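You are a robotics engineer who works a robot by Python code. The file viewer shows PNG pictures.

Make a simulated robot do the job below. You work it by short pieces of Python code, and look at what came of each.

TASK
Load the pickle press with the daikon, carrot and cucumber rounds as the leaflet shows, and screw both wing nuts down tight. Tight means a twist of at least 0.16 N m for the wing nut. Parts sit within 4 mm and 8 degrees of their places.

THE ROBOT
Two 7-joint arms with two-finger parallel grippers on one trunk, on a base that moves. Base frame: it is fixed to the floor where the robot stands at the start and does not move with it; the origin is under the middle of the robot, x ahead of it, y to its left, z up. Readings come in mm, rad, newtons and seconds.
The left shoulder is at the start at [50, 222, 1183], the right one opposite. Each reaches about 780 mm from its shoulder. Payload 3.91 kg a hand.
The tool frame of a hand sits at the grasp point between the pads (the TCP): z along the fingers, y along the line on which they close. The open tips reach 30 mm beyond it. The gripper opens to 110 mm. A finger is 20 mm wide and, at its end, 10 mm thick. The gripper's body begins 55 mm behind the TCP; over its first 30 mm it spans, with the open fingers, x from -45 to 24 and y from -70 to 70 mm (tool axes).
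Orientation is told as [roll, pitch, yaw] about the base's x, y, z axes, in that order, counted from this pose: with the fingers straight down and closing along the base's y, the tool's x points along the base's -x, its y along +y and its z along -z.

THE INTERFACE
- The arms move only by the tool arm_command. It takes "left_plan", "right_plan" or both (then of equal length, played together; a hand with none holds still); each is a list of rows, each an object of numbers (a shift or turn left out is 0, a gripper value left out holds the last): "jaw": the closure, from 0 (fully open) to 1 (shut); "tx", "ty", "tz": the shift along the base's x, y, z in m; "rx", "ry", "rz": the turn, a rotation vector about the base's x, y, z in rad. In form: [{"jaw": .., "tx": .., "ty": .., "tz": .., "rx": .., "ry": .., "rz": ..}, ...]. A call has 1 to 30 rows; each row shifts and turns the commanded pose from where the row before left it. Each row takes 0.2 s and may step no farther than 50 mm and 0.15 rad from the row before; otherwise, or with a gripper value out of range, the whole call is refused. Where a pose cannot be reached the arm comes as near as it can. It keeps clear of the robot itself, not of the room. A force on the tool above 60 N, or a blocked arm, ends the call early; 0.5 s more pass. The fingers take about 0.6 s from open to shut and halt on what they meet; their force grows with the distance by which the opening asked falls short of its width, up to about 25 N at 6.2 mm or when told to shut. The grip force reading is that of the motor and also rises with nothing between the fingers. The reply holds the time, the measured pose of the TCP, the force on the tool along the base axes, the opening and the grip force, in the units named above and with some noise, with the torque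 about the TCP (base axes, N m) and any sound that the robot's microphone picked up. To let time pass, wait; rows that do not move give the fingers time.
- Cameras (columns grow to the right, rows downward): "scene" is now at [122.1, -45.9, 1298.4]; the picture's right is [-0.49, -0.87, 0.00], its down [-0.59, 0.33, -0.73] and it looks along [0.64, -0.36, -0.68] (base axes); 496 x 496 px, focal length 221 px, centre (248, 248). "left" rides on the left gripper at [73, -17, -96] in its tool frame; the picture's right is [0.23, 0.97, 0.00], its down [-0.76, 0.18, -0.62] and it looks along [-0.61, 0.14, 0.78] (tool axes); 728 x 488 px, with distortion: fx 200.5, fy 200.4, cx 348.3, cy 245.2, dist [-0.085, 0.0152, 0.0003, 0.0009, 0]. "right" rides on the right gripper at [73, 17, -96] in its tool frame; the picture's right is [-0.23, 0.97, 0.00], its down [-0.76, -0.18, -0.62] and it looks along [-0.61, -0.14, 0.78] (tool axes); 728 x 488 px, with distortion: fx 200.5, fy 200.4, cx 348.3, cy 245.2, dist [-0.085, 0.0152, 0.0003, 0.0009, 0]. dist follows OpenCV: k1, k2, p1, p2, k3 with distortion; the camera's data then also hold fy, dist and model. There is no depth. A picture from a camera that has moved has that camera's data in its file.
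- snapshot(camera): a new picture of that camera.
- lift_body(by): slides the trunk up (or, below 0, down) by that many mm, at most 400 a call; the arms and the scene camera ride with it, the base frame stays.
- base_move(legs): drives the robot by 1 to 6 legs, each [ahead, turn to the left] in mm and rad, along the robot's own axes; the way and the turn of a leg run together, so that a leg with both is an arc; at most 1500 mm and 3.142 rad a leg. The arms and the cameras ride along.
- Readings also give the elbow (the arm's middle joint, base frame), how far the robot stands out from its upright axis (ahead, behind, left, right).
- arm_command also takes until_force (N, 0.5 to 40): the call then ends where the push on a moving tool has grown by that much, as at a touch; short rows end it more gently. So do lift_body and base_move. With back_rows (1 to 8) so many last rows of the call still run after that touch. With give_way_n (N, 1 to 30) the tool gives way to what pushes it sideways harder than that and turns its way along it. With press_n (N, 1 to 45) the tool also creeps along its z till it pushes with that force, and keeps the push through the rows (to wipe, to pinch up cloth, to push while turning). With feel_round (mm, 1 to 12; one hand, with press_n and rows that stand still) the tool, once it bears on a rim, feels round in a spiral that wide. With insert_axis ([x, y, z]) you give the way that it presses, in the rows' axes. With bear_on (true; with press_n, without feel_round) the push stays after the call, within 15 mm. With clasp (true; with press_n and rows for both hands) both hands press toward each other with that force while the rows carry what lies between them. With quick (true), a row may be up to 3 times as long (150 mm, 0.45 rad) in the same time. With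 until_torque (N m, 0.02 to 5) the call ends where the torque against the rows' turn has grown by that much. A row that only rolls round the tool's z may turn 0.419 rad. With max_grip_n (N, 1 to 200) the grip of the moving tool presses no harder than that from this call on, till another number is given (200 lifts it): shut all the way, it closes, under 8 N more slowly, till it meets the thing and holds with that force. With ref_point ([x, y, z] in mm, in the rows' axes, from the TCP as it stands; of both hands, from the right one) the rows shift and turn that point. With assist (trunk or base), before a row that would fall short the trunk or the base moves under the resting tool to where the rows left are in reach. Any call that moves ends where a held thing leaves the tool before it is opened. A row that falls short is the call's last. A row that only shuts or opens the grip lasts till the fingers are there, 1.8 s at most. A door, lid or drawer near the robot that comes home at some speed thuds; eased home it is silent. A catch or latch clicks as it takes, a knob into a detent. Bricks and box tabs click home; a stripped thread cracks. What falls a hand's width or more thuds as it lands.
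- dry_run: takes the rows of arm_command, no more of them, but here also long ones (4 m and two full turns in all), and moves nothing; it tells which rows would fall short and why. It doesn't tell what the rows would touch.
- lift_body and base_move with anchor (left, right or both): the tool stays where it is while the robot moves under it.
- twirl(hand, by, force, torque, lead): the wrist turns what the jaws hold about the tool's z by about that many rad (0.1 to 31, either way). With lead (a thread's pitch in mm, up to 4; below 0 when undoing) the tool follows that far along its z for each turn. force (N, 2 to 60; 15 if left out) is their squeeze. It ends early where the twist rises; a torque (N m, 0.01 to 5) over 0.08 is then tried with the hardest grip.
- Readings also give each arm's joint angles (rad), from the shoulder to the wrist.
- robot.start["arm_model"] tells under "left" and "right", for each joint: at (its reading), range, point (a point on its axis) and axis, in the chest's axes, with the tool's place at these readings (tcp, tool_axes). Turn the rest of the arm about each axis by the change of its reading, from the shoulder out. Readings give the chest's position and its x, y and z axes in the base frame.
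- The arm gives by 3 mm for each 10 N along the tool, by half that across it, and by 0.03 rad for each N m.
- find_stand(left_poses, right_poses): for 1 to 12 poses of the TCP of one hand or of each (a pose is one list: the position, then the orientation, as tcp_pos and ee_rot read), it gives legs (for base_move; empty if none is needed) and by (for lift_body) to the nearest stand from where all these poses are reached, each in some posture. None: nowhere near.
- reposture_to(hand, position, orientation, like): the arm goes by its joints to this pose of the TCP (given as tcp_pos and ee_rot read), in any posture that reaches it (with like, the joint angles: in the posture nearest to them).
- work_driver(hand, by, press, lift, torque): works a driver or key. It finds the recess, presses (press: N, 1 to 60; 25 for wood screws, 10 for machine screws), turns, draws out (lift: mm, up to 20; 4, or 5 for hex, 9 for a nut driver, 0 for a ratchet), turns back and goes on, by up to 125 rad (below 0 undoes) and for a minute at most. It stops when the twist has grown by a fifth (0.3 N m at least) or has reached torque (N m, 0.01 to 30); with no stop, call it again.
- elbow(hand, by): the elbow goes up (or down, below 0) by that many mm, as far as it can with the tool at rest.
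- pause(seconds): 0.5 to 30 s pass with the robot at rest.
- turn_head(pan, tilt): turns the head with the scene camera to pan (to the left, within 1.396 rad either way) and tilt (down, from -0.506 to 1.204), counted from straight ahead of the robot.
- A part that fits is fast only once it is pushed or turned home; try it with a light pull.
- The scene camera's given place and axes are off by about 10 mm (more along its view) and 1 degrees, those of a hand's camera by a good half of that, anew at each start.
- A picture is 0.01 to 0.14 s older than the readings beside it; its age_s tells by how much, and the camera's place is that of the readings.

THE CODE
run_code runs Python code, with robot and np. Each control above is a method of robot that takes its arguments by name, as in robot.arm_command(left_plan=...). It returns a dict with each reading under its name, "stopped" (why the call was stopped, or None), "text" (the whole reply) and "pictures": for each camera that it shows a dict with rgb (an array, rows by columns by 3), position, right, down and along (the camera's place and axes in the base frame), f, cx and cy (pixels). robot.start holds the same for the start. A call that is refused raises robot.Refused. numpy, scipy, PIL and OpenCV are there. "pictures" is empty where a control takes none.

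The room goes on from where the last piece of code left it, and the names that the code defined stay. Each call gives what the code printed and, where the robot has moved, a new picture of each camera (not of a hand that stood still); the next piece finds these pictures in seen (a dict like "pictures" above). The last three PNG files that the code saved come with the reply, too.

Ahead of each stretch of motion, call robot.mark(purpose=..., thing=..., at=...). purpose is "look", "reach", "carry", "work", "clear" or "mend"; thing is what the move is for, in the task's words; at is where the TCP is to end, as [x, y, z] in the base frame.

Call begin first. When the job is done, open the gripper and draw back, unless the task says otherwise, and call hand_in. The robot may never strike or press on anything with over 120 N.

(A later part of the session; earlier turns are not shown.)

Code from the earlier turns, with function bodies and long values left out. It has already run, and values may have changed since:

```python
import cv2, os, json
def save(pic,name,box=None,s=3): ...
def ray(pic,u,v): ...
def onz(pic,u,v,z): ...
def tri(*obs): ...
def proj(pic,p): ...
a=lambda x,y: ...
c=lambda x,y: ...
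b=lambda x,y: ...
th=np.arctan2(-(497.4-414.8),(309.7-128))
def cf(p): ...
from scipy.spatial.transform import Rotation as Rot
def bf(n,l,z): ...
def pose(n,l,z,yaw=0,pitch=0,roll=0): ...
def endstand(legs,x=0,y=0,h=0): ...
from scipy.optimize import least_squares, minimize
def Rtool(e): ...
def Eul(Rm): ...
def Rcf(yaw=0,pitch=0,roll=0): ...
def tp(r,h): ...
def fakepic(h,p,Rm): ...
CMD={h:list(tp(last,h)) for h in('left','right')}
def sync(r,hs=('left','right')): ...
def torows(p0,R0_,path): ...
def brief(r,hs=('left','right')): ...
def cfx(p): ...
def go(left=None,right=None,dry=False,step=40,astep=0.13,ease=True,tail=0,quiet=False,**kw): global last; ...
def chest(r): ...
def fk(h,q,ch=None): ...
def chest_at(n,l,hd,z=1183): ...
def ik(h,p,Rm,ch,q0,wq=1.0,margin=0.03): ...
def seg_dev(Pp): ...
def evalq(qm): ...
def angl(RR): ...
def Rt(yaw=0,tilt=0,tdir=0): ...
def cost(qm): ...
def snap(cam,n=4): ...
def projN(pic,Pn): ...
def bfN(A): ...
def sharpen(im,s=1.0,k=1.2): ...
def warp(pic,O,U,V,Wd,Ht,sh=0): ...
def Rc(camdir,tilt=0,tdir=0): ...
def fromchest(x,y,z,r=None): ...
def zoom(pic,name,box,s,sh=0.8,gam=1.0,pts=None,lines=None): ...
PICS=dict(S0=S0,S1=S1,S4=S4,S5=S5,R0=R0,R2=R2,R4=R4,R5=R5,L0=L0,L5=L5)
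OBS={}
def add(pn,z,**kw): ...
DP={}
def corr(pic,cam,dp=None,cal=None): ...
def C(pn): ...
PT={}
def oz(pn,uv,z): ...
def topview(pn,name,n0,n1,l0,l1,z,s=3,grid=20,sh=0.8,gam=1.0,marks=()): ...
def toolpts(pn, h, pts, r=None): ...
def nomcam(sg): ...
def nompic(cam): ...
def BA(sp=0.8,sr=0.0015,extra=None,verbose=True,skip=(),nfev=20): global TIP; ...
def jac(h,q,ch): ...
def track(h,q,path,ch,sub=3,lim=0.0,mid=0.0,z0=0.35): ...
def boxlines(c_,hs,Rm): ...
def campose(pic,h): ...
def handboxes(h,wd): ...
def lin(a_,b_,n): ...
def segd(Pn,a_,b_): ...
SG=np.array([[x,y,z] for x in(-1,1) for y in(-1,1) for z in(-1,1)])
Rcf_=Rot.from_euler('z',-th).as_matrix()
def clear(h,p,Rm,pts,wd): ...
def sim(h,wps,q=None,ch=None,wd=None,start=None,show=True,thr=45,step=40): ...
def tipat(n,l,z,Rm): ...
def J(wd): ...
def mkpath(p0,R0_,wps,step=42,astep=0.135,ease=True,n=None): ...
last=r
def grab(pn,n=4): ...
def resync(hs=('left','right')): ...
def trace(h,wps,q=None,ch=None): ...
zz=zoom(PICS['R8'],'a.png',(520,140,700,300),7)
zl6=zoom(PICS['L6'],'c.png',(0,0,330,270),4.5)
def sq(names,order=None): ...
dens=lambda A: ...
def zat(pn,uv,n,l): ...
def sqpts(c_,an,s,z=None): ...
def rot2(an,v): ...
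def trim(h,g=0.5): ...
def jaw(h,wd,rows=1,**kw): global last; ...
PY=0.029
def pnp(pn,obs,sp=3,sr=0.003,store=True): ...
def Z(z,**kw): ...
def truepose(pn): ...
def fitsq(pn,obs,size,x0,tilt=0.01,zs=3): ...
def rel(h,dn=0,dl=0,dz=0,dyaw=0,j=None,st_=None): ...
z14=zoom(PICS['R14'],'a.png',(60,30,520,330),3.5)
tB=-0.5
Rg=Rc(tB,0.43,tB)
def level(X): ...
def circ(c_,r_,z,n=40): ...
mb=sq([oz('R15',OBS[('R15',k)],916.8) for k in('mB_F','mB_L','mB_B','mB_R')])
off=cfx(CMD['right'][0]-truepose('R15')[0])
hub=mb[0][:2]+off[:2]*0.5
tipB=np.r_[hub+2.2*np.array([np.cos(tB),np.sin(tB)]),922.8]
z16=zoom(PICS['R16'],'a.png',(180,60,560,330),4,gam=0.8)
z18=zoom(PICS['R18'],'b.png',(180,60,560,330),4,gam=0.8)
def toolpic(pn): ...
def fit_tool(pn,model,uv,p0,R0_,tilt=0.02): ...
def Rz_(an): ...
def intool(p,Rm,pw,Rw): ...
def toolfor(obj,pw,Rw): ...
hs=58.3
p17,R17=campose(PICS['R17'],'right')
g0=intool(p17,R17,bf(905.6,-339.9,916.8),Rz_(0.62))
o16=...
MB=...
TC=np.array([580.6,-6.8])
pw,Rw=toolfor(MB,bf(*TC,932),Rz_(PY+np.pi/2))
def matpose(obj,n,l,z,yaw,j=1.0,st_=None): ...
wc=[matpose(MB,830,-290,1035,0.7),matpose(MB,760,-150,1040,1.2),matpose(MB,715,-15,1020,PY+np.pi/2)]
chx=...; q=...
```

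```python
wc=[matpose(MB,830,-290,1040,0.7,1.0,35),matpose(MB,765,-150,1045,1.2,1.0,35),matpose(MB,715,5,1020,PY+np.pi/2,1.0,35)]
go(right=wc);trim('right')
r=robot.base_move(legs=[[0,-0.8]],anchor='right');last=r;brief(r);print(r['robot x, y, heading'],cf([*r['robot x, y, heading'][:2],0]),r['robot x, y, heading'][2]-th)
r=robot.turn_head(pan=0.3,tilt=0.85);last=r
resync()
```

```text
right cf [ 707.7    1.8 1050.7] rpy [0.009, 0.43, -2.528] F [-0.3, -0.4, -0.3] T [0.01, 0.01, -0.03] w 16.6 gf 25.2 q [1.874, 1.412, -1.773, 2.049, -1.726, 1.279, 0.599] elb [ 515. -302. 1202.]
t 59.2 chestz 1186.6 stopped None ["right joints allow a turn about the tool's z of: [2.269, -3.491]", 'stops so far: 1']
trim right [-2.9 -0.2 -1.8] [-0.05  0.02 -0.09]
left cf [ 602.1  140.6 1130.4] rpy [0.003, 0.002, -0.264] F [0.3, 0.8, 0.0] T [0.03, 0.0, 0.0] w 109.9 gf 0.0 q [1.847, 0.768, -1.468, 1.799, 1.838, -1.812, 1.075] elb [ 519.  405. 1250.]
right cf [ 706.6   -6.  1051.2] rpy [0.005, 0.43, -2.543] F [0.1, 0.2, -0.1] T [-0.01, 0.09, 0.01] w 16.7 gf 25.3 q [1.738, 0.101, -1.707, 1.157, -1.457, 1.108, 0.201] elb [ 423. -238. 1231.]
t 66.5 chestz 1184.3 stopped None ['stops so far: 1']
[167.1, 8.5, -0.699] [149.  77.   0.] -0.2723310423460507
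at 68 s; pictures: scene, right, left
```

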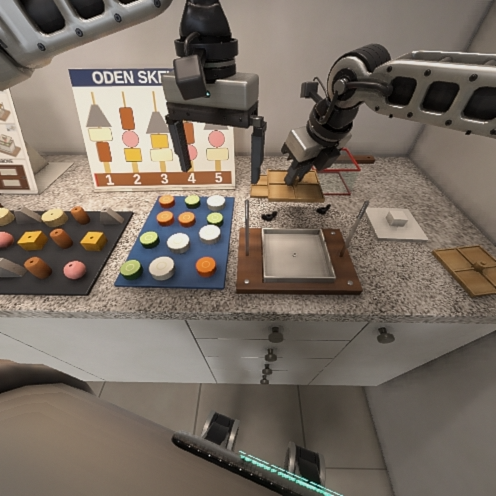

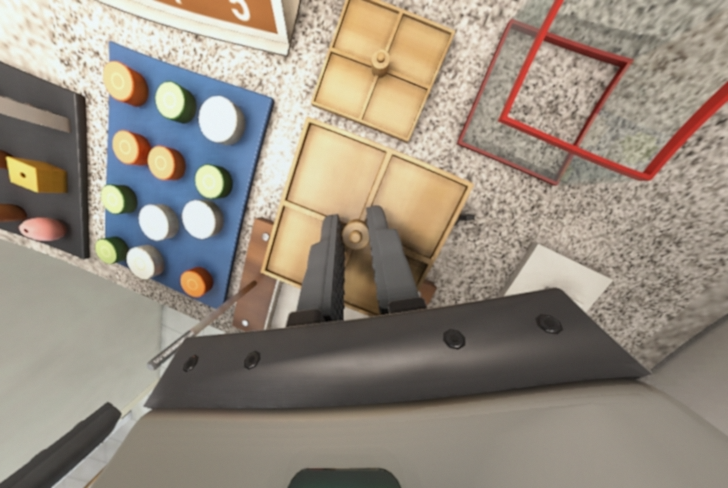

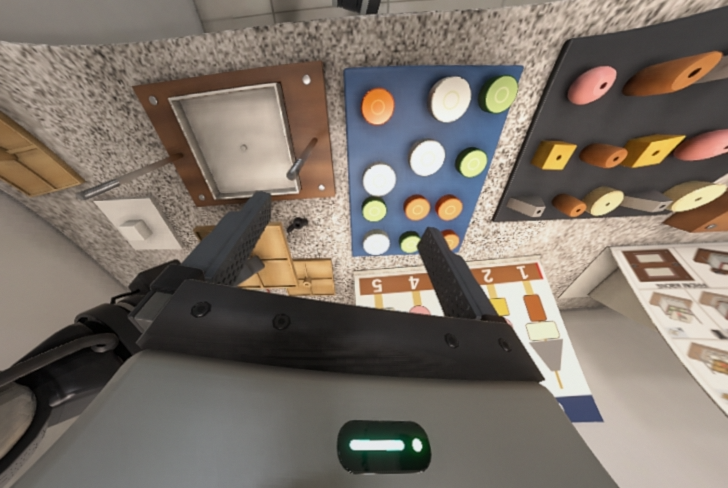

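```python
for pn in('S19','R19','L19'): grab(pn)
MY=PY+np.pi/2
wc=[matpose(MB,640,6,985,MY,1.0,32),matpose(MB,592,2,962,MY,1.0,25),matpose(MB,*TC,943,MY,1.0,14)]
sim('right',wc,thr=70);d=go(right=wc,dry=True)
if 'short' not in d['text']:
    go(right=wc);trim('right',0)
    for pn in('S20','R20','L20'): grab(pn)
    z20=zoom(PICS['R20'],'a.png',(140,40,580,330),3.6);zl20=zoom(PICS['L20'],'b.png',(100,40,360,230),6);zl19=zoom(PICS['L19'],'c.png',(70,40,540,300),3.5)
```

```text
right 8 rows; q [ 1.72  0.35 -1.86  1.85 -1.79  0.97  0.72] elb [ 391. -307. 1221.] maxerr 0.0 {'rodL': (41, 'body', 3), 'rodR': (14, 'body', 3)}
8 rows: every row is in reach
right cf [578.  -10.  973.9] rpy [0.005, 0.431, -2.529] F [-0.8, -0.3, -0.5] T [0.0, -0.02, 0.0] w 16.7 gf 25.0 q [1.717, 0.353, -1.857, 1.847, -1.791, 0.965, 0.712] elb [ 394. -308. 1221.]
t 69.9 chestz 1184.3 stopped None ["right joints allow a turn about the tool's z of: [3.142, -3.665]", 'stops so far: 1']
trim right [ 1.5 -0.6 -1. ] [ 0.1   0.11 -0.1 ]
at 70 s; pictures: scene, right, a.png, b.png, c.png
```

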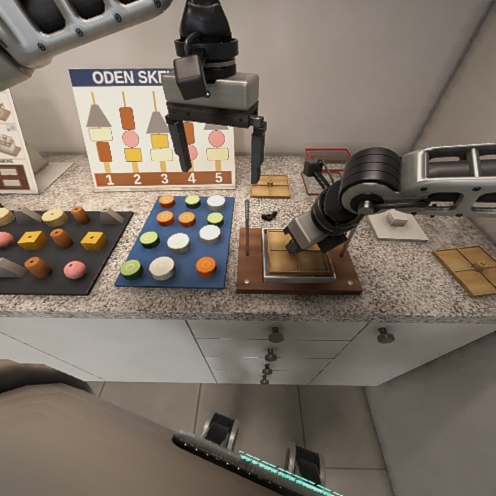

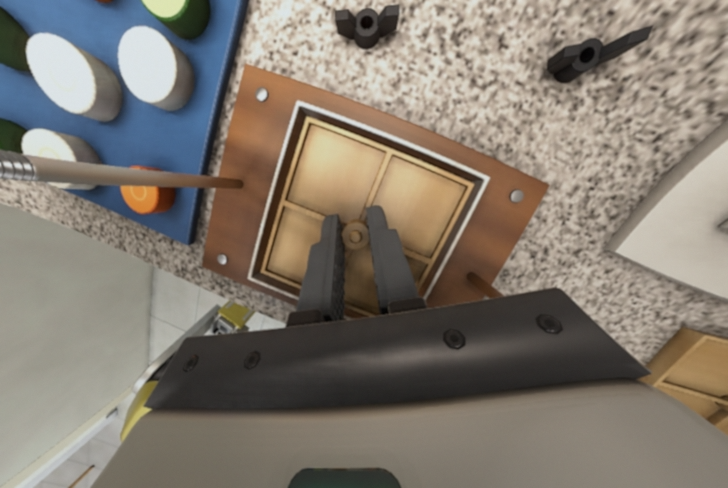

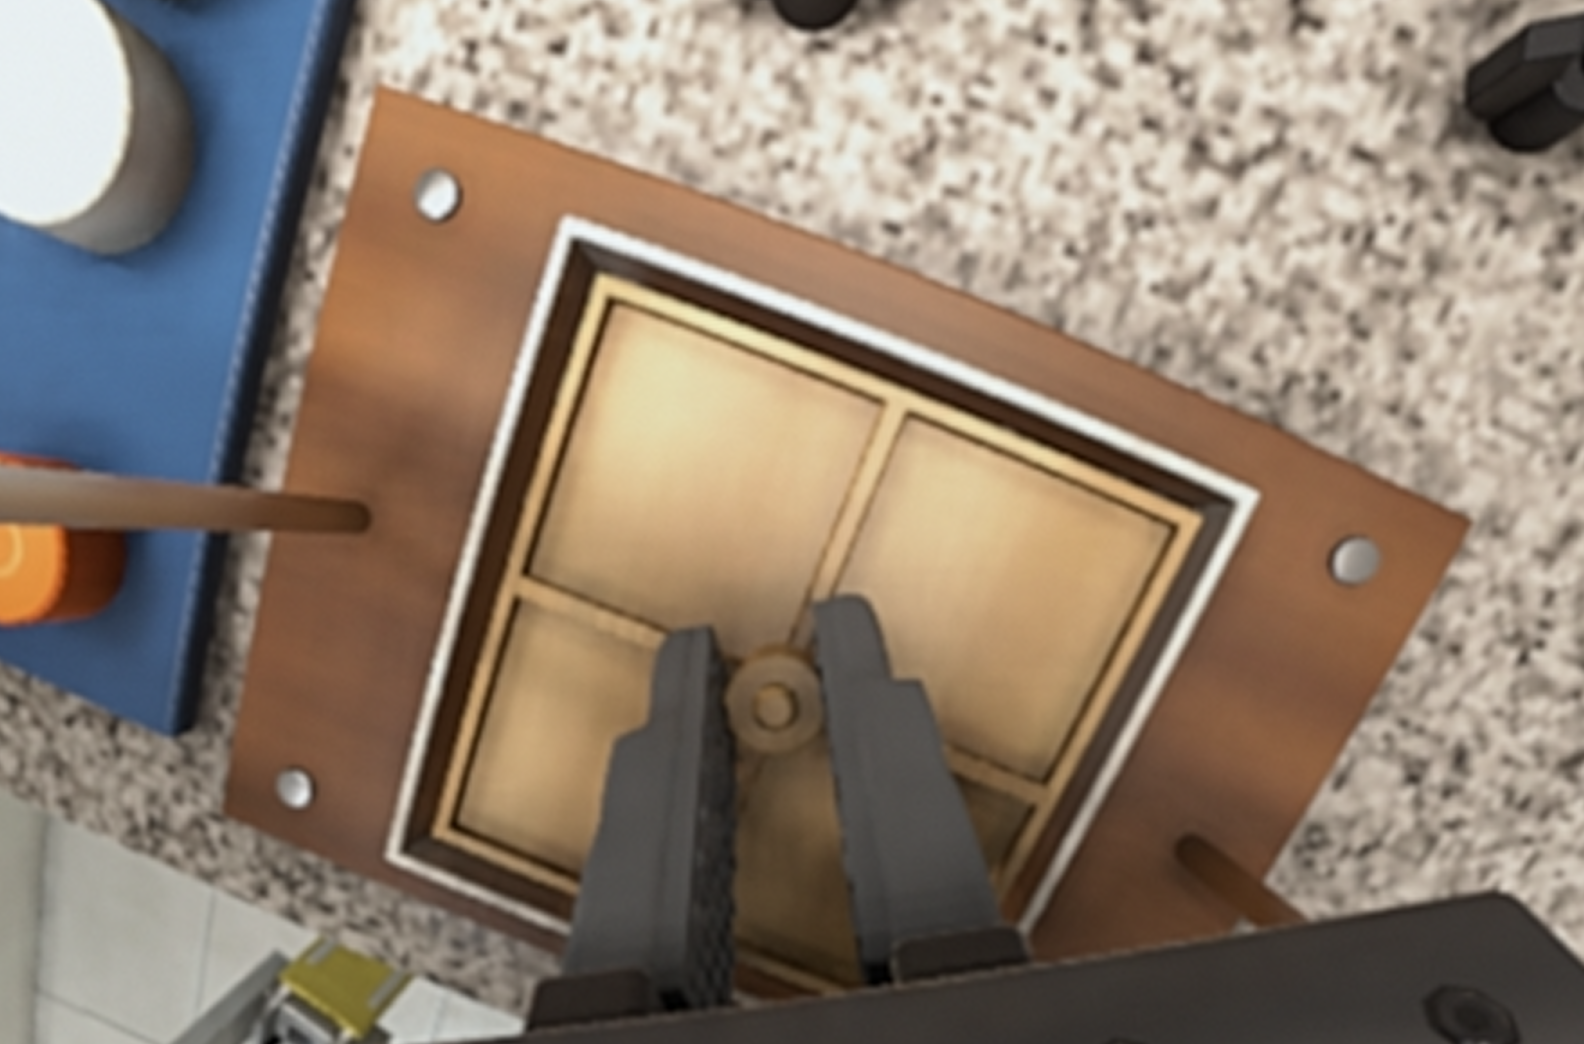

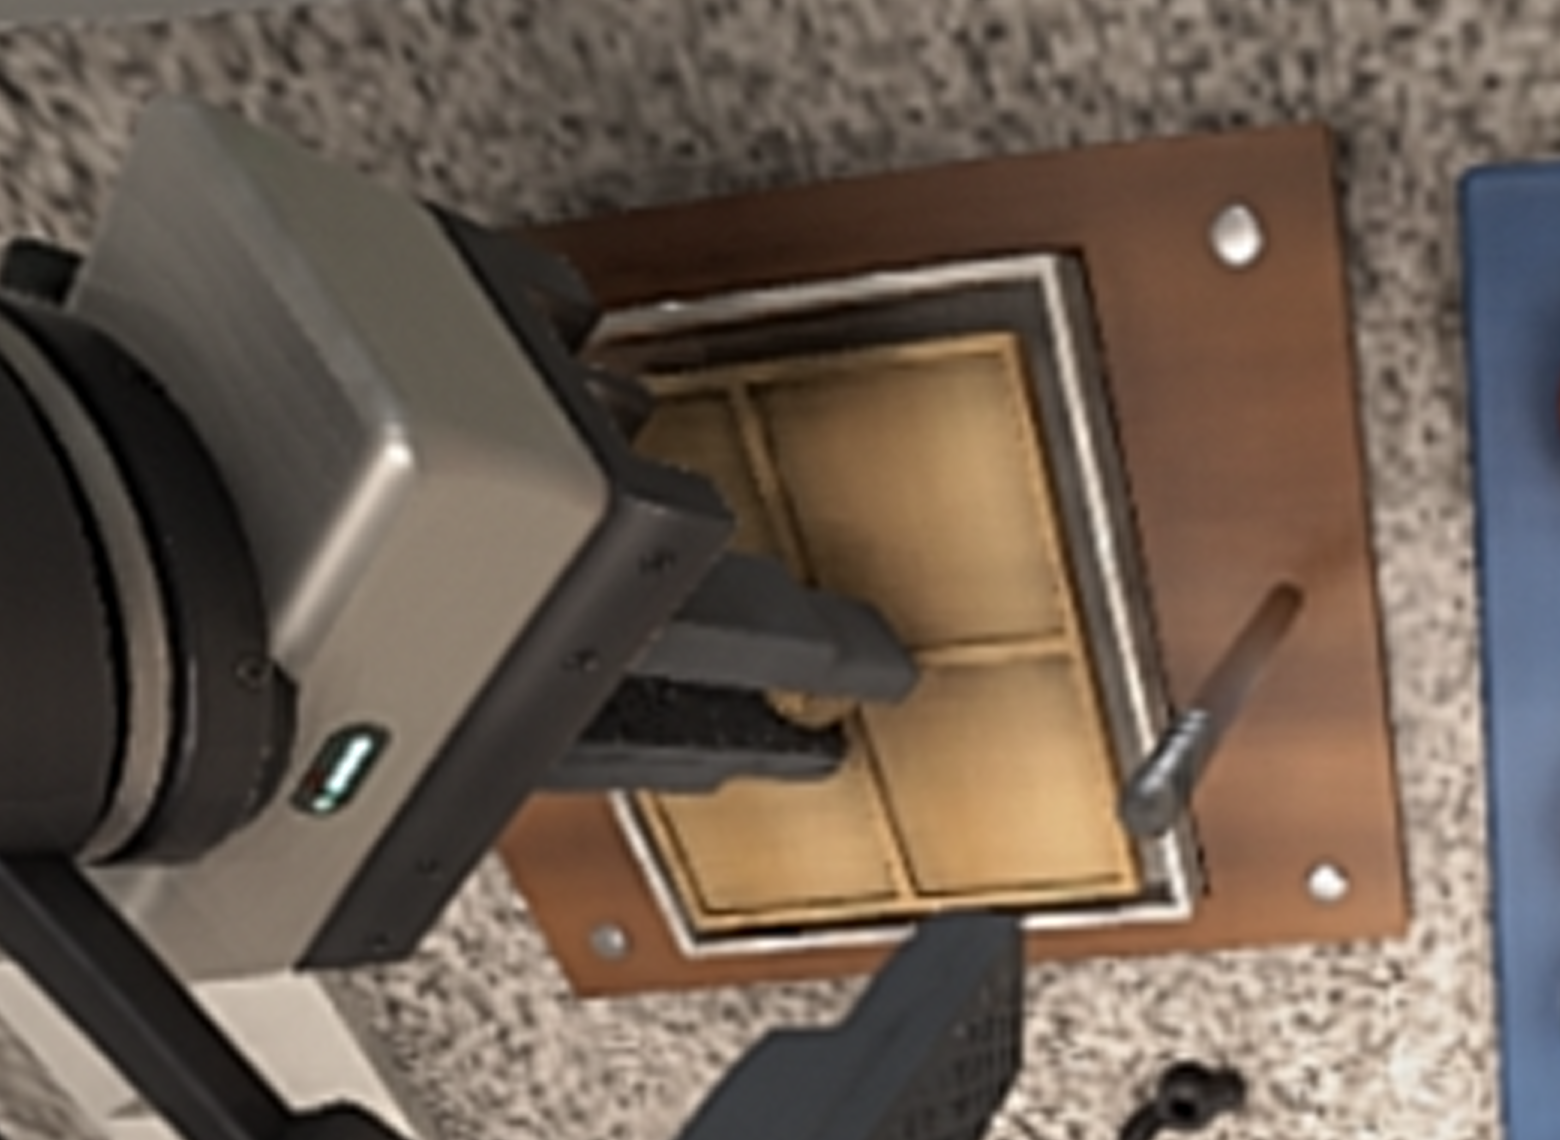

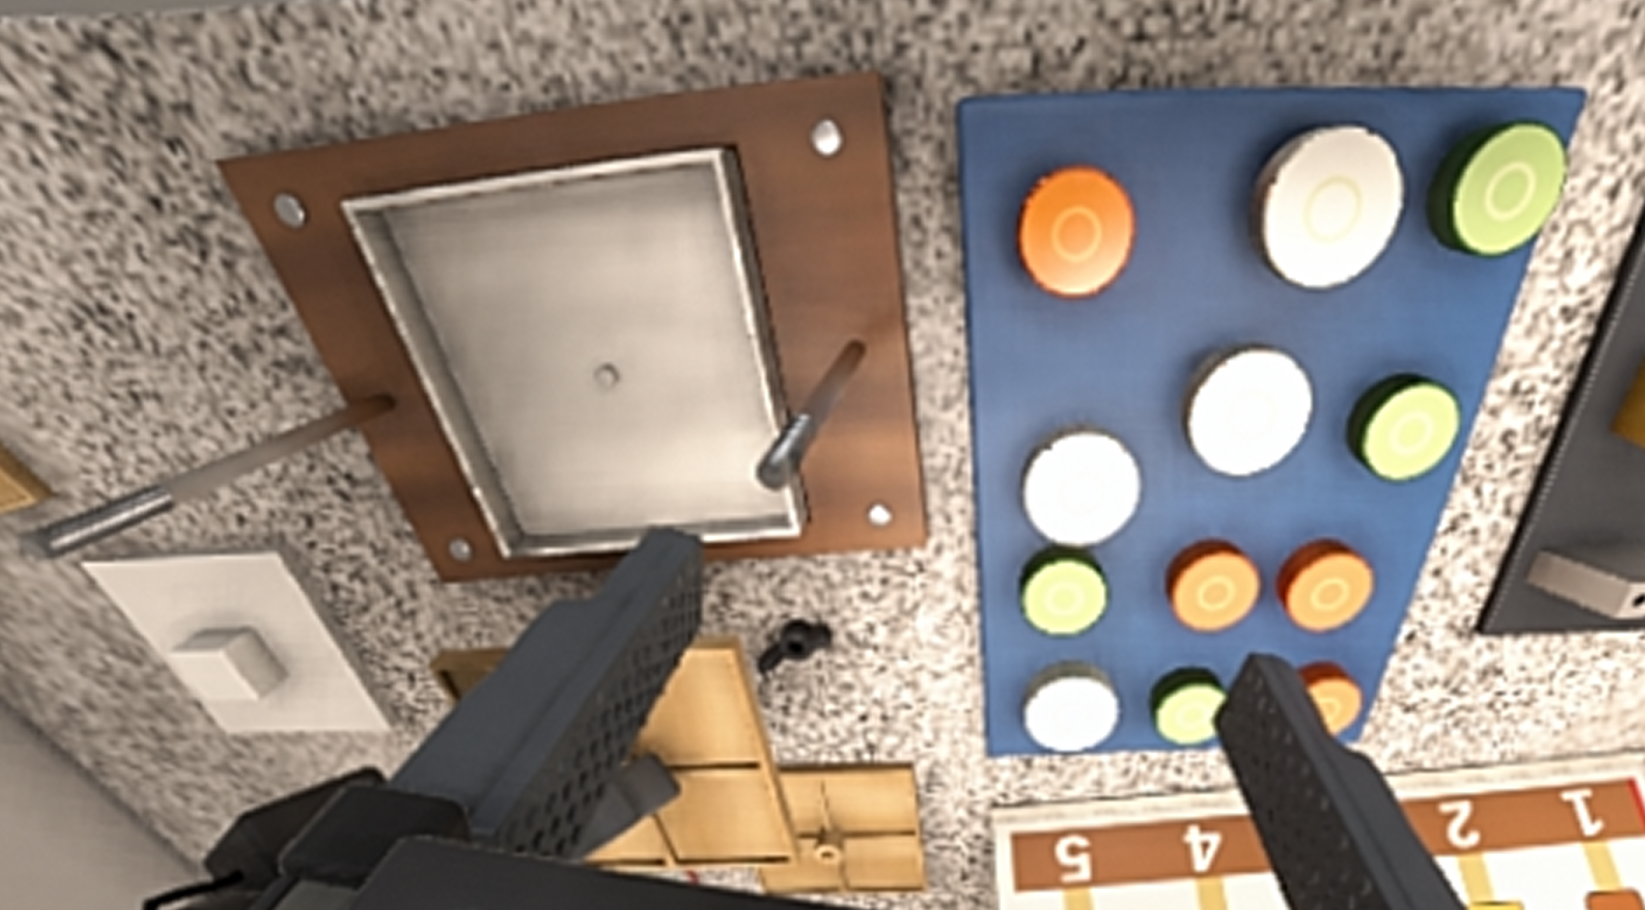

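```python
add('R20',z20,sBL=(437,195),sBR=(1355,560),sFL=(294,788),bBL=(379,85),bBR=(1472,520),bFL=(224,812),TBL=(565,215),TBR=(1261,494),TFL=(386,858),M1BL=(597,273),M1BR=(1205,513),M1FL=(431,837))
add('L20',zl20,sFL=(1237,235),sBL=(1328,882),sBR=(607,941),bFL=(1325,123),bBL=(1410,931),bBR=(578,997),TFL=(1056,252),TBL=(1189,917),TBR=(688,955),M1BL=(1143,891),M1BR=(698,930),M1FL=(1016,331),rodL1=(1142,813))
add('L19',zl19,sFL=(826,137),sFR=(290,210),sBL=(879,513),sBR=(459,548),bFL=(878,72),bFR=(216,160),bBL=(926,543),bBR=(441,582),TFL=(721,148),TFR=(341,203),TBL=(799,535),TBR=(503,558),Tpin=(604,378),rodL1=(773,475),rodR1=(36,545),
 ca1=(1077,234),da1=(1333,208),cu1=(1510,192),cu2=(1410,431),cu3=(1064,596),ca2=(1214,593),ca3=(1330,593),da2=(1081,489),da3=(1249,413),da4=(1070,713),nutL=(795,645),nlFR=(82,564),nlFL=(276,552),nlBL=(390,728),nlBR=(227,731))
add('R20',None,nutL=(366.3,21.7),nutR=(587,54.5))
PT.pop('nutR',None)
nm=BA(extra=level,nfev=12,sp=1.0,sr=0.002)
for g in(['rFL','rFR','rBL','rBR'],['TFL','TFR','TBL','TBR'],['nlFL','nlFR','nlBL','nlBR']): print(g[0],sq(g))
for k in('Tpin','M1BL','M1BR','M1FL','nutL','nutR','rodL1','rodR1','da1','da2','da3','da4','ca1','ca2','ca3','ca4','cu1','cu2','cu3','cu4'): print(k,PT[k].round(1),end='; ')
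print('\nmat centre',(PT['M1BR']+PT['M1FL'])/2,'yaw',np.arctan2(*(PT['M1BL']-PT['M1FL'])[1::-1]),np.arctan2(*(PT['M1BL']-PT['M1BR'])[1::-1])-np.pi/2)
p,Rm=truepose('R20');print('by hand',cfx(p+Rm@MB[0]),Rot.from_matrix(Rcf_@Rm@MB[1]).as_euler('xyz'),cfx(p),cfx(CMD['right'][0]))
print('tray in R20',sq([oz('R20',OBS[('R20',k)],PT['TBL'][2]) for k in('TBR','TFL')]),'mat in R20',sq([oz('R20',OBS[('R20',k)],PT['M1BL'][2]) for k in('M1BR','M1FL')]))
```

```text
S [-9.12  2.81 -5.19] [ 0.36 -0.38 -0.34] sd [1.01 1.29 1.21] [0.1  0.1  0.08]
R [-3.97 -4.59 10.77] [ 0.07 -0.15  0.24] sd [0.24 0.75 1.11] [0.07 0.06 0.06]
L [-2.11 -3.52  2.06] [-0.24  0.27 -0.1 ] sd [0.27 0.78 1.14] [0.1  0.08 0.07]
tip [ 9.55 56.11 29.81] [0.14 0.29 1.15] cost 300.20455316509356
L0 rms 0.06 dp [ 0.11  0.4  -0.23] [0.02 0.   0.01] []
L19 rms 0.46 dp [ 0.27 -1.9   0.23] [-0.04 -0.03  0.05] []
L20 rms 0.38 dp [ 0.32 -1.87  0.13] [-0.06  0.    0.07] []
L5 rms 0.61 dp [-0.41  0.02 -0.62] [-0.07  0.03 -0.03] [('bFL', 1.4), ('ca2', 1.3), ('mA_FL', 1.1), ('mA_FR', 1.1), ('slFL0', 1.2)]
L6 rms 0.4 dp [-0.16  0.32 -0.25] [ 0.04  0.01 -0.06] []
R0 rms 0.59 dp [0.56 0.82 0.81] [ 0.1  -0.12 -0.03] [('slBR1', 1.5)]
R10 rms 0.45 dp [-0.11  1.45 -0.33] [0.02 0.01 0.01] []
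R11 rms 0.42 dp [ 1.41 -0.4  -0.43] [-0.04 -0.1  -0.18] []
R12 rms 0.14 dp [ 0.37 -0.35 -0.79] [-0.01 -0.01 -0.07] []
R13 rms 0.72 dp [-1.11 -0.15 -0.7 ] [-0.08  0.08 -0.05] [('Tpin', 1.5)]
R14 rms 0.79 dp [-0.3   1.92  0.51] [ 0.   -0.11 -0.05] [('bBR', 1.2), ('nutR', 1.9)]
R15 rms 0.42 dp [-0.15  0.03 -0.36] [ 0.06 -0.   -0.18] []
R16 rms 0.34 dp [ 0.45 -1.19 -0.26] [-0.1   0.01  0.29] []
R2 rms 0.37 dp [-1.63 -0.44  0.65] [-0.03  0.16  0.  ] [('cu1', 1.2)]
R20 rms 0.36 dp [ 0.24  0.28 -0.14] [ 0.08 -0.01  0.02] []
R4 rms 0.14 dp [ 0.34 -0.78  0.88] [-0.19 -0.03  0.09] []
R5 rms 0.55 dp [ 0.23 -0.02  0.93] [ 0.02  0.08 -0.  ] [('mA_BR', 1.0), ('mA_pin', 1.4), ('slBR1', 1.3)]
R6 rms 0.44 dp [ 0.1  -0.51  0.18] [ 0.   -0.03  0.19] [('mA_BL', 1.0)]
R7 rms 0.44 dp [ 0.84  0.18 -0.28] [ 0.12 -0.08 -0.09] []
R8 rms 0.46 dp [-0.01  1.05 -0.88] [-0.06  0.08  0.01] [('bFR', 1.1)]
R9 rms 0.92 dp [-1.13  0.64  1.14] [ 0.2  -0.01  0.09] [('bFR', 1.2), ('rFR', 1.5)]
S0 rms 0.28 dp [ 0.01 -0.33 -0.21] [-0.04  0.08  0.01] []
S1 rms 0.52 dp [-0.19  0.19  0.29] [ 0.04 -0.02 -0.01] []
S14 rms 0.27 dp [ 0.22 -0.31 -0.14] [0.06 0.01 0.02] []
S4 rms 0.15 dp [-0.05  0.34 -0.26] [ 0.03 -0.01  0.01] []
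S5 rms 0.48 dp [-0.53  0.37  0.32] [-0.03 -0.   -0.01] [('mC_BL', 1.4), ('mC_FR', 1.1)]
tipres [ 0.07 -0.17  0.32  0.78  0.11  0.34 -0.48 -0.58] [ 0.01 -0.02 -0.06 -0.38  0.12 -0.15  0.1   0.52]
rFL (array([580.27,  -5.41, 926.31]), 0.0312, 137.4)
TFL (array([580.29,  -6.67, 941.11]), 0.0283, 135.5)
nlFL (array([ 706.85, -269.55,  917.77]), -0.0389, 117.5)
Tpin [580.7  -6.  929.1]; M1BL [638.4  52.8 942.9]; M1BR [641.  -62.3 946.9]; M1FL [522.2  49.9 944. ]; nutL [716.7  44.9 919.1]; nutR [ 751.6 -101.4  918.3]; rodL1 [ 577.    93.9 1068. ]; rodR1 [ 582.3 -105.  1067.8]; da1 [532.9 264.7 937.1]; da2 [633.2 183.4 937.1]; da3 [602.6 248.7 937. ]; da4 [753.2 185.6 937. ]; ca1 [540.3 176.7 937.3]; ca2 [683.6 248.2 937.2]; ca3 [684.4 302.3 937.3]; ca4 [753.8 318.7 937.2]; cu1 [526.8 326.6 937.4]; cu2 [609.7 316.9 937.5]; cu3 [683.7 178.3 937.6]; cu4 [754.1 249.5 937.6]; 
mat centre [581.64  -6.21 945.43] yaw 0.02559651806854054 0.022927725670738308
by hand [581.53  -7.27 941.93] [ 0.  -0.   1.6] [576.89 -10.39 973.83] [575.89  -9.82 974.9 ]
tray in R20 (array([580.  ,  -6.45, 940.9 ]), 0.0269, 135.8) mat in R20 (array([581.7 ,  -6.95, 942.9 ]), 0.0285, 117.5)
at 70 s; pictures: none, as the robot has not moved
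```

```python
z0=last['right_tcp_pos'][2]
r=go(right=[rel('right',-1.3,0.3,-3,0,None,3),rel('right',-1.3,0.3,-14,0,None,2.5)],until_force=3,ease=False)
print('sank',z0-r['right_tcp_pos'][2])
for pn in('R21','L21'): grab(pn)
z21=zoom(PICS['R21'],'a.png',(140,40,580,330),3.6);zl21=zoom(PICS['L21'],'b.png',(100,40,360,230),6)
```

```text
right cf [575.9  -9.4 965.9] rpy [0.003, 0.431, -2.531] F [-0.2, 0.2, 0.9] T [0.1, -0.03, -0.04] w 16.7 gf 24.6 q [1.716, 0.347, -1.883, 1.848, -1.806, 0.942, 0.73] elb [ 393. -305. 1217.]
t 71.6 chestz 1184.8 stopped stopped in row 6 (right hand): the force on the tool changed by as much as was asked; the commanded pose now lies on the row's line, as far along as the tool got ["right joints allow a turn about the tool's z of: [3.142, -3.665]", 'stops so far: 1', "stopped in row 6 (right hand): the force on the tool changed by as much as was asked; the commanded pose now lies on the row's line, as far along as the tool got"]
sank 8.0
at 72 s; pictures: scene, right, a.png, b.png
```

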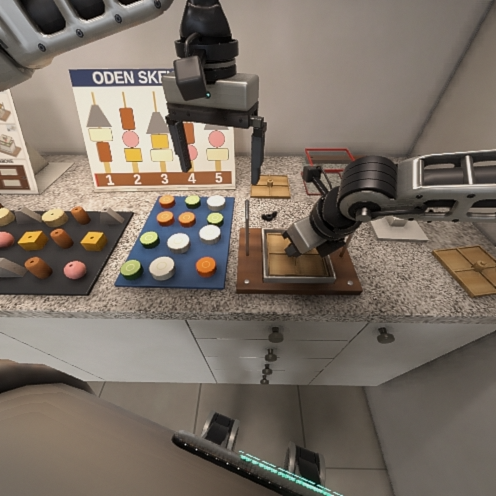

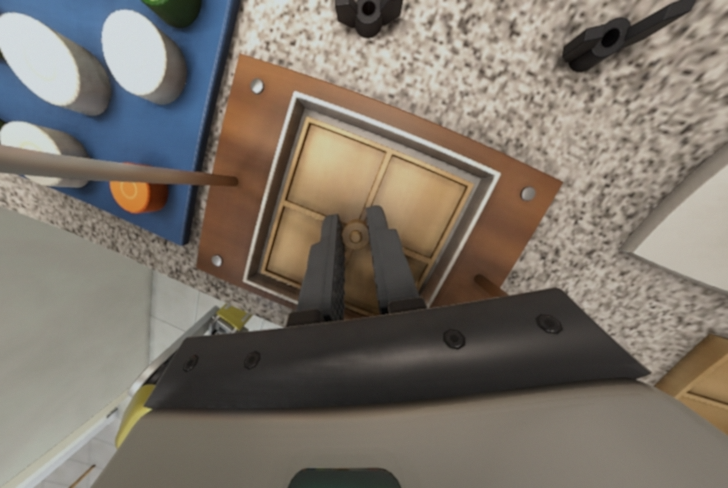

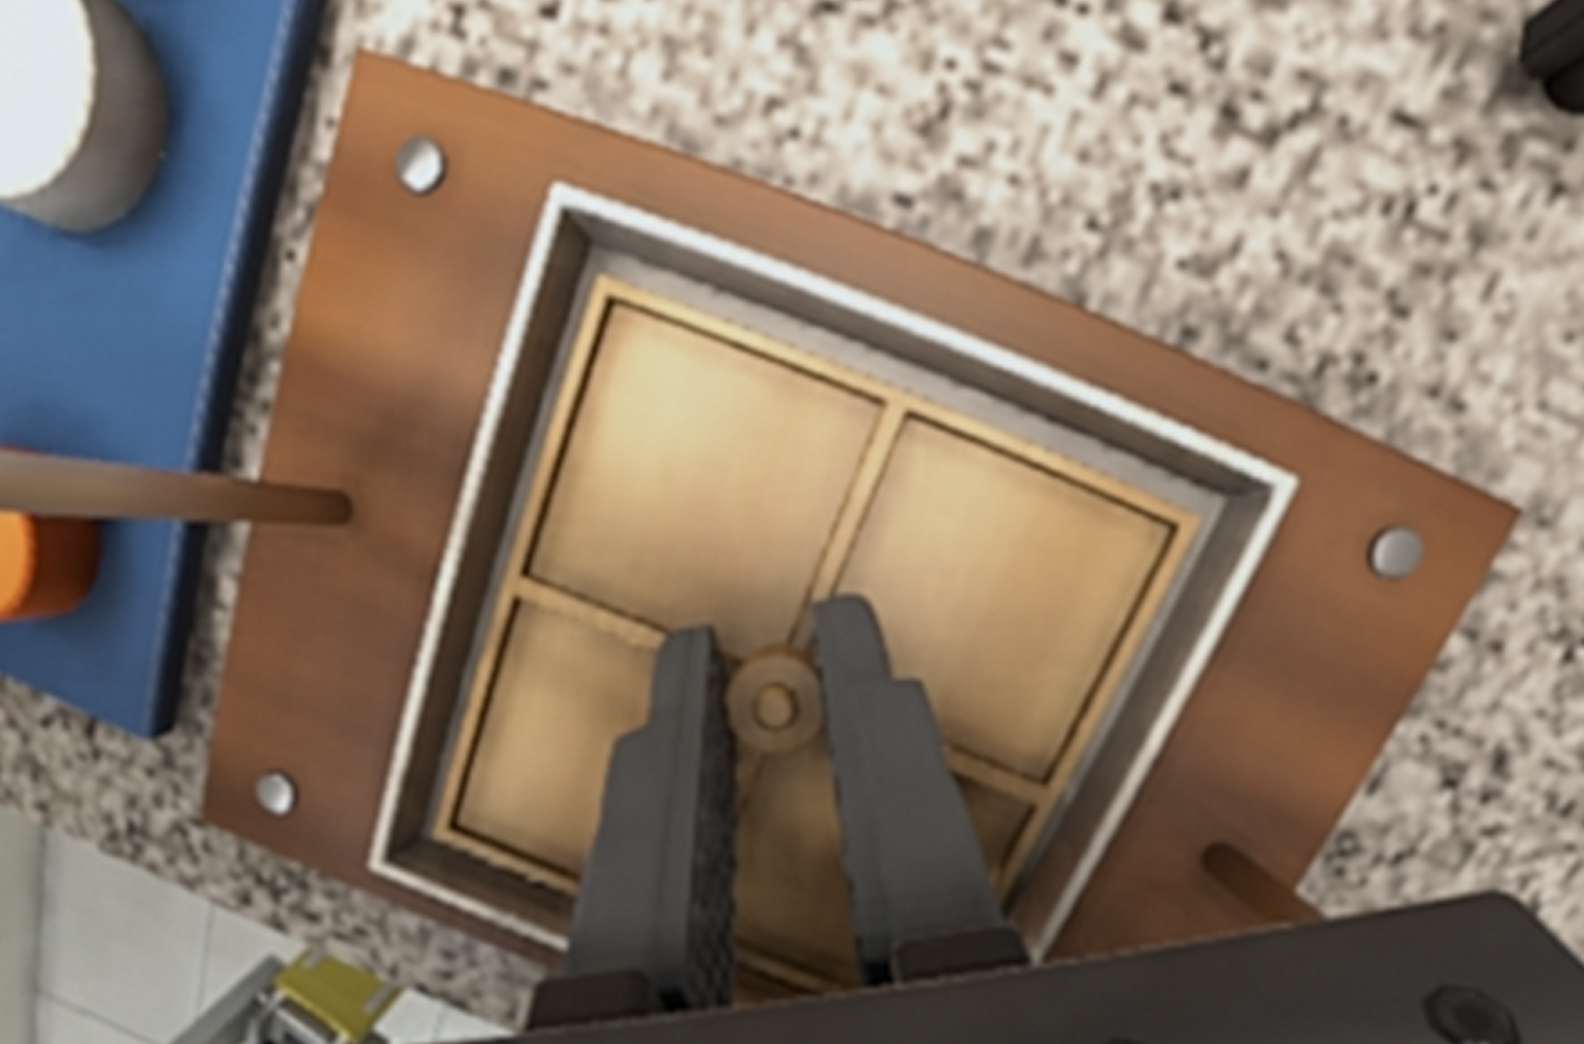

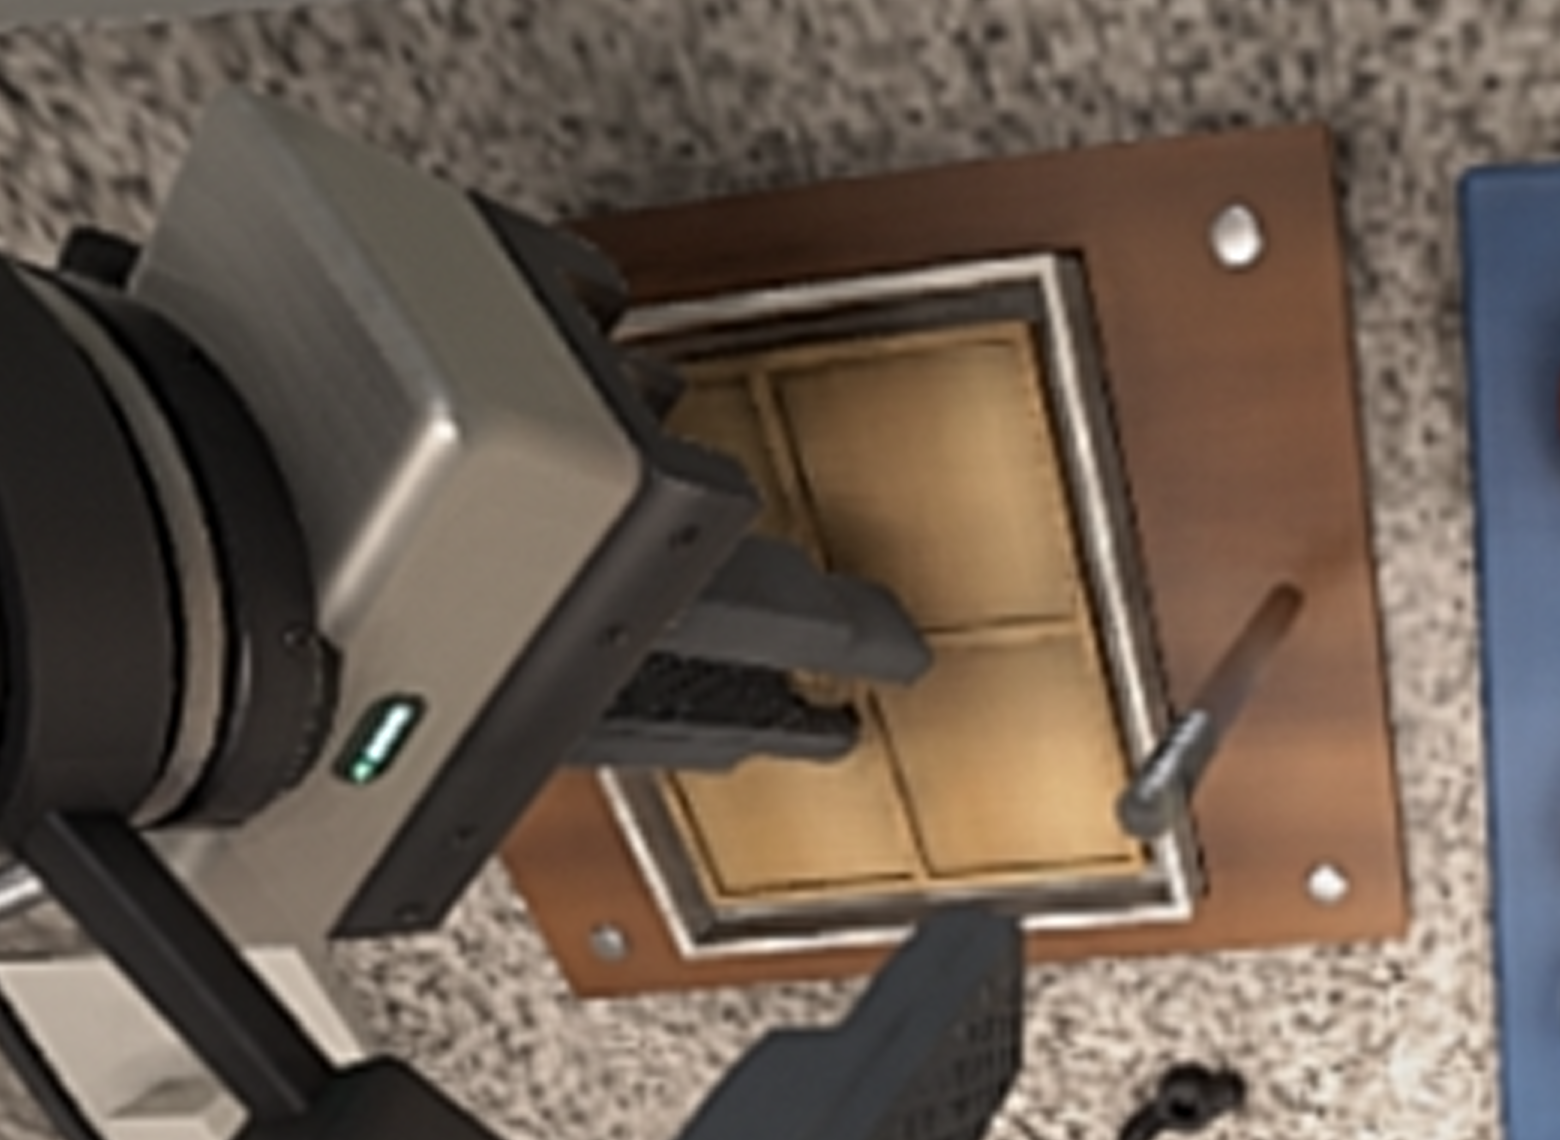

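```python
pnp('R21',Z(z21,sBL=(420,166),sBR=(1396,552),sFL=(275,793),bBL=(356,48),bBR=(1522,511),bFL=(202,820),TBL=(553,182),TBR=(1301,480),TFL=(368,866)))
p,Rm=truepose('R21');print('R21 mat',cfx(p+Rm@MB[0]),Rot.from_matrix(Rcf_@Rm@MB[1]).as_euler('xyz'),cfx(p))
p,Rm=truepose('R16');print('R16 mat',cfx(p+Rm@o16[0]),cfx(p))
DP['L21']=DP['L20']
for k,u,v in(('BL',(1149,869),(597,273)),('BR',(716,909),(1205,513)),('FL',(1027,321),(431,837))): print(k,cfx(tri((C('L21'),*zl21(*u)),(C('R21'),*z21(*v)))[0]))
# floor of the tray from its inner corner
ic=oz('R21',z21(568,207),941.1);print(ic,zat('R21',z21(592,243),*ic[:2]))
ic=oz('R21',z21(1273,486),941.1);print(ic,zat('R21',z21(1226,497),*ic[:2]))
# mat thickness from the far mat's side
print(zat('R8',zz(78,688),*PT['mB_F'][:2]),PT['mB_F'],zat('L6',zl6(239,1001),*PT['mA_BL'][:2]),PT['mA_BL'],zat('R14',z14(1461,450),*PT['mA_FR'][:2]),PT['mA_FR'])
```

```text
R21 dp [-0.51 -0.96 -0.79] [ 0.21  0.06 -0.02] res {'sBL': 0.8, 'sBR': 0.3, 'sFL': 0.2, 'bBL': 0.5, 'bBR': 0.4, 'bFL': 0.1, 'TBL': 0.0, 'TBR': 0.1, 'TFL': 0.6}
R21 mat [579.6   -6.74 933.2 ] [ 0.   -0.01  1.6 ] [574.99  -9.93 965.1 ]
R16 mat [ 904.85 -339.15  916.96] [ 897.45 -335.51  947.38]
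BL [636.28  53.08 934.5 ]
BR [639.56 -62.64 936.2 ]
FL [520.58  50.24 935.8 ]
[643.2  59.  941.1] [642.8  59.2 926.7]
[646.9 -68.8 941.1] [646.2 -69.2 926.1]
[ 824.8 -325.7  909.8] [ 824.59 -325.91  917.52] [922.3  95.4 909.9] [922.72  96.15 918.18] [808.8 -19.  909.2] [808.1  -19.73 917.55]
at 72 s; pictures: none, as the robot has not moved
```

```python
from scipy.ndimage import map_coordinates
def handmask(pn,wd,grow=4):
    pic=toolpic(pn);m=np.zeros((488,728),np.uint8);h={'R':'right','L':'left'}[pn[0]]
    for nm_,c_,hs_,Rb in handboxes(h,wd):
        if nm_ in('tip','finger'):
            V=(SG*hs_)+c_;V[:,2]=np.maximum(V[:,2],-55);uv=projN(pic,V);cv2.fillConvexPoly(m,cv2.convexHull(uv.astype(np.int32)),255)
    poly=[(0,487),(92,487),(145,405),(186,335),(560,286),(652,372),(727,430),(727,487)] if pn[0]=='R' else [(0,487),(20,480),(135,350),(184,277),(512,321),(548,382),(620,487)]
    cv2.fillPoly(m,[np.array(poly)],255)
    return cv2.dilate(m,np.ones((2*grow+1,2*grow+1),np.uint8))
def edgesearch(img,uv,nrm,rad,msk=None,sign=0,wcol=None):
    s=np.arange(-rad-1,rad+1.01,0.25);X=uv[:,None,:]+s[None,:,None]*nrm[:,None,:]
    prof=np.stack([map_coordinates(img[...,k],[X[...,1],X[...,0]],order=1,mode='nearest') for k in range(3)],-1)
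    g=prof[:,8:]-prof[:,:-8];sc=s[4:-4]
    gm=np.linalg.norm(g,axis=-1) if (np.isscalar(sign) and sign==0) else np.maximum(0,(g@(np.ones(3)/3**.5 if wcol is None else wcol))*np.reshape(sign,(-1,1)))
    k=gm.argmax(1);ok=(k>0)&(k<len(sc)-1)&(gm.max(1)>12)
    wgt=np.maximum(0,gm-0.7*gm.max(1,keepdims=True))*(abs(sc[None]-sc[k][:,None])<1.6);d=(wgt*sc).sum(1)/np.maximum(wgt.sum(1),1e-9)
    ins=(uv[:,0]>3)&(uv[:,0]<img.shape[1]-4)&(uv[:,1]>3)&(uv[:,1]<img.shape[0]-4);ok&=ins
    if msk is not None: ok&=msk[np.clip(uv[:,1].astype(int),0,487),np.clip(uv[:,0].astype(int),0,727)]==0
    return d,ok
def fitedges(img,projf,x0,prior,rads=(5,3,1.5),msk=None,sign=0,wcol=None):
    """projf(x)-> (uv, uv of a nearby point along the outward side)"""
    x=np.array(x0,float);img=np.asarray(img,np.float32)
    for rad in rads:
        uv,ut,uo=projf(x);t=ut-uv;t/=np.linalg.norm(t,axis=1,keepdims=True)+1e-12;nrm=np.c_[t[:,1],-t[:,0]];nrm*=np.sign(((uo-uv)*nrm).sum(1))[:,None]
        d,ok=edgesearch(img,uv,nrm,rad,msk,sign,wcol);tg=uv+d[:,None]*nrm
        f=lambda y:np.r_[((projf(y)[0]-tg)*nrm).sum(1)[ok]/0.5,(y-np.array(x0))/np.array(prior)]
        s=least_squares(f,x,loss='cauchy',f_scale=1.0,x_scale=np.array(prior));x=s.x
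    e=abs(s.fun[:ok.sum()])*.5
    return x,int((e<0.6).sum()),len(ok)
TT=np.linspace(0,2*np.pi,72,endpoint=False);UC=np.c_[np.cos(TT),np.sin(TT),0*TT];UT=np.c_[-np.sin(TT),np.cos(TT),0*TT]
def fitround(pn,c0,z,r0,wd=None,rads=(6,3,1.5),pr=1.5,pic=None):
    pic=pic or C(pn);msk=handmask(pn,wd) if wd is not None else None
    def pf(x):
        Pn=np.r_[x[:2],z]+x[2]*UC;return projN(pic,bfN(Pn)),projN(pic,bfN(Pn+0.3*UT)),projN(pic,bfN(Pn+0.3*UC))
    x,n_,N=fitedges(pic['rgb'],pf,np.r_[c0[:2],r0],[20,20,pr],rads,msk,-1,np.array([0.6,0.8,0]))
    return x,n_
ZR=937.2;RAD={'da':24.5,'ca':20,'cu':19.5};RND={}
for k in[a_+str(i) for a_ in('da','ca','cu') for i in(1,2,3,4)]:
    o=[fitround(pn,PT[k],ZR,RAD[k[:2]],110,pr=5) for pn in('L19','R6')];RND[k]=PT[k][:2].copy()
    print(k,PT[k].round(1),[(x.round(1).tolist(),n_) for x,n_ in o])
# height of a round from its side
x,_=fitround('L6',PT['ca1'],ZR,20,110,pr=5);print(x)
zoom(PICS['L6'],'a.png',(70,35,230,170),8,lines=[projN(C('L6'),bfN(circ(c_,r_,z))) for c_,r_ in((x,x[2]),(PT['da1'],24.5),(PT['da2'],24.5)) for z in(ZR,ZR-18)])
```

```text
da1 [532.9 264.7 937.1] [([533.5, 265.0, 23.9], 68), ([533.2, 264.6, 23.9], 43)]
da2 [633.2 183.4 937.1] [([633.6, 183.4, 24.0], 71), ([633.6, 183.6, 23.8], 72)]
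da3 [602.6 248.7 937. ] [([603.3, 248.8, 24.0], 72), ([603.0, 248.7, 23.8], 72)]
da4 [753.2 185.6 937. ] [([753.4, 185.4, 24.1], 72), ([753.4, 186.1, 24.0], 72)]
ca1 [540.3 176.7 937.3] [([540.3, 176.5, 19.1], 71), ([540.1, 176.4, 19.2], 72)]
ca2 [683.6 248.2 937.2] [([683.2, 248.6, 19.6], 72), ([682.9, 248.6, 19.3], 72)]
ca3 [684.4 302.3 937.3] [([684.5, 303.1, 19.6], 72), ([684.0, 303.2, 19.5], 34)]
ca4 [753.8 318.7 937.2] [([754.5, 319.1, 19.8], 18), ([753.5, 320.0, 19.8], 31)]
cu1 [526.8 326.6 937.4] [([526.6, 326.2, 18.7], 70), ([526.8, 326.6, 19.5], 0)]
cu2 [609.7 316.9 937.5] [([610.6, 317.8, 18.9], 72), ([609.7, 316.9, 19.5], 0)]
cu3 [683.7 178.3 937.6] [([684.3, 178.5, 18.8], 72), ([684.1, 178.8, 18.8], 72)]
cu4 [754.1 249.5 937.6] [([755.2, 249.8, 19.2], 38), ([755.2, 249.8, 18.9], 72)]
[540.01 177.6   19.4 ]
at 72 s; pictures: a.png
```

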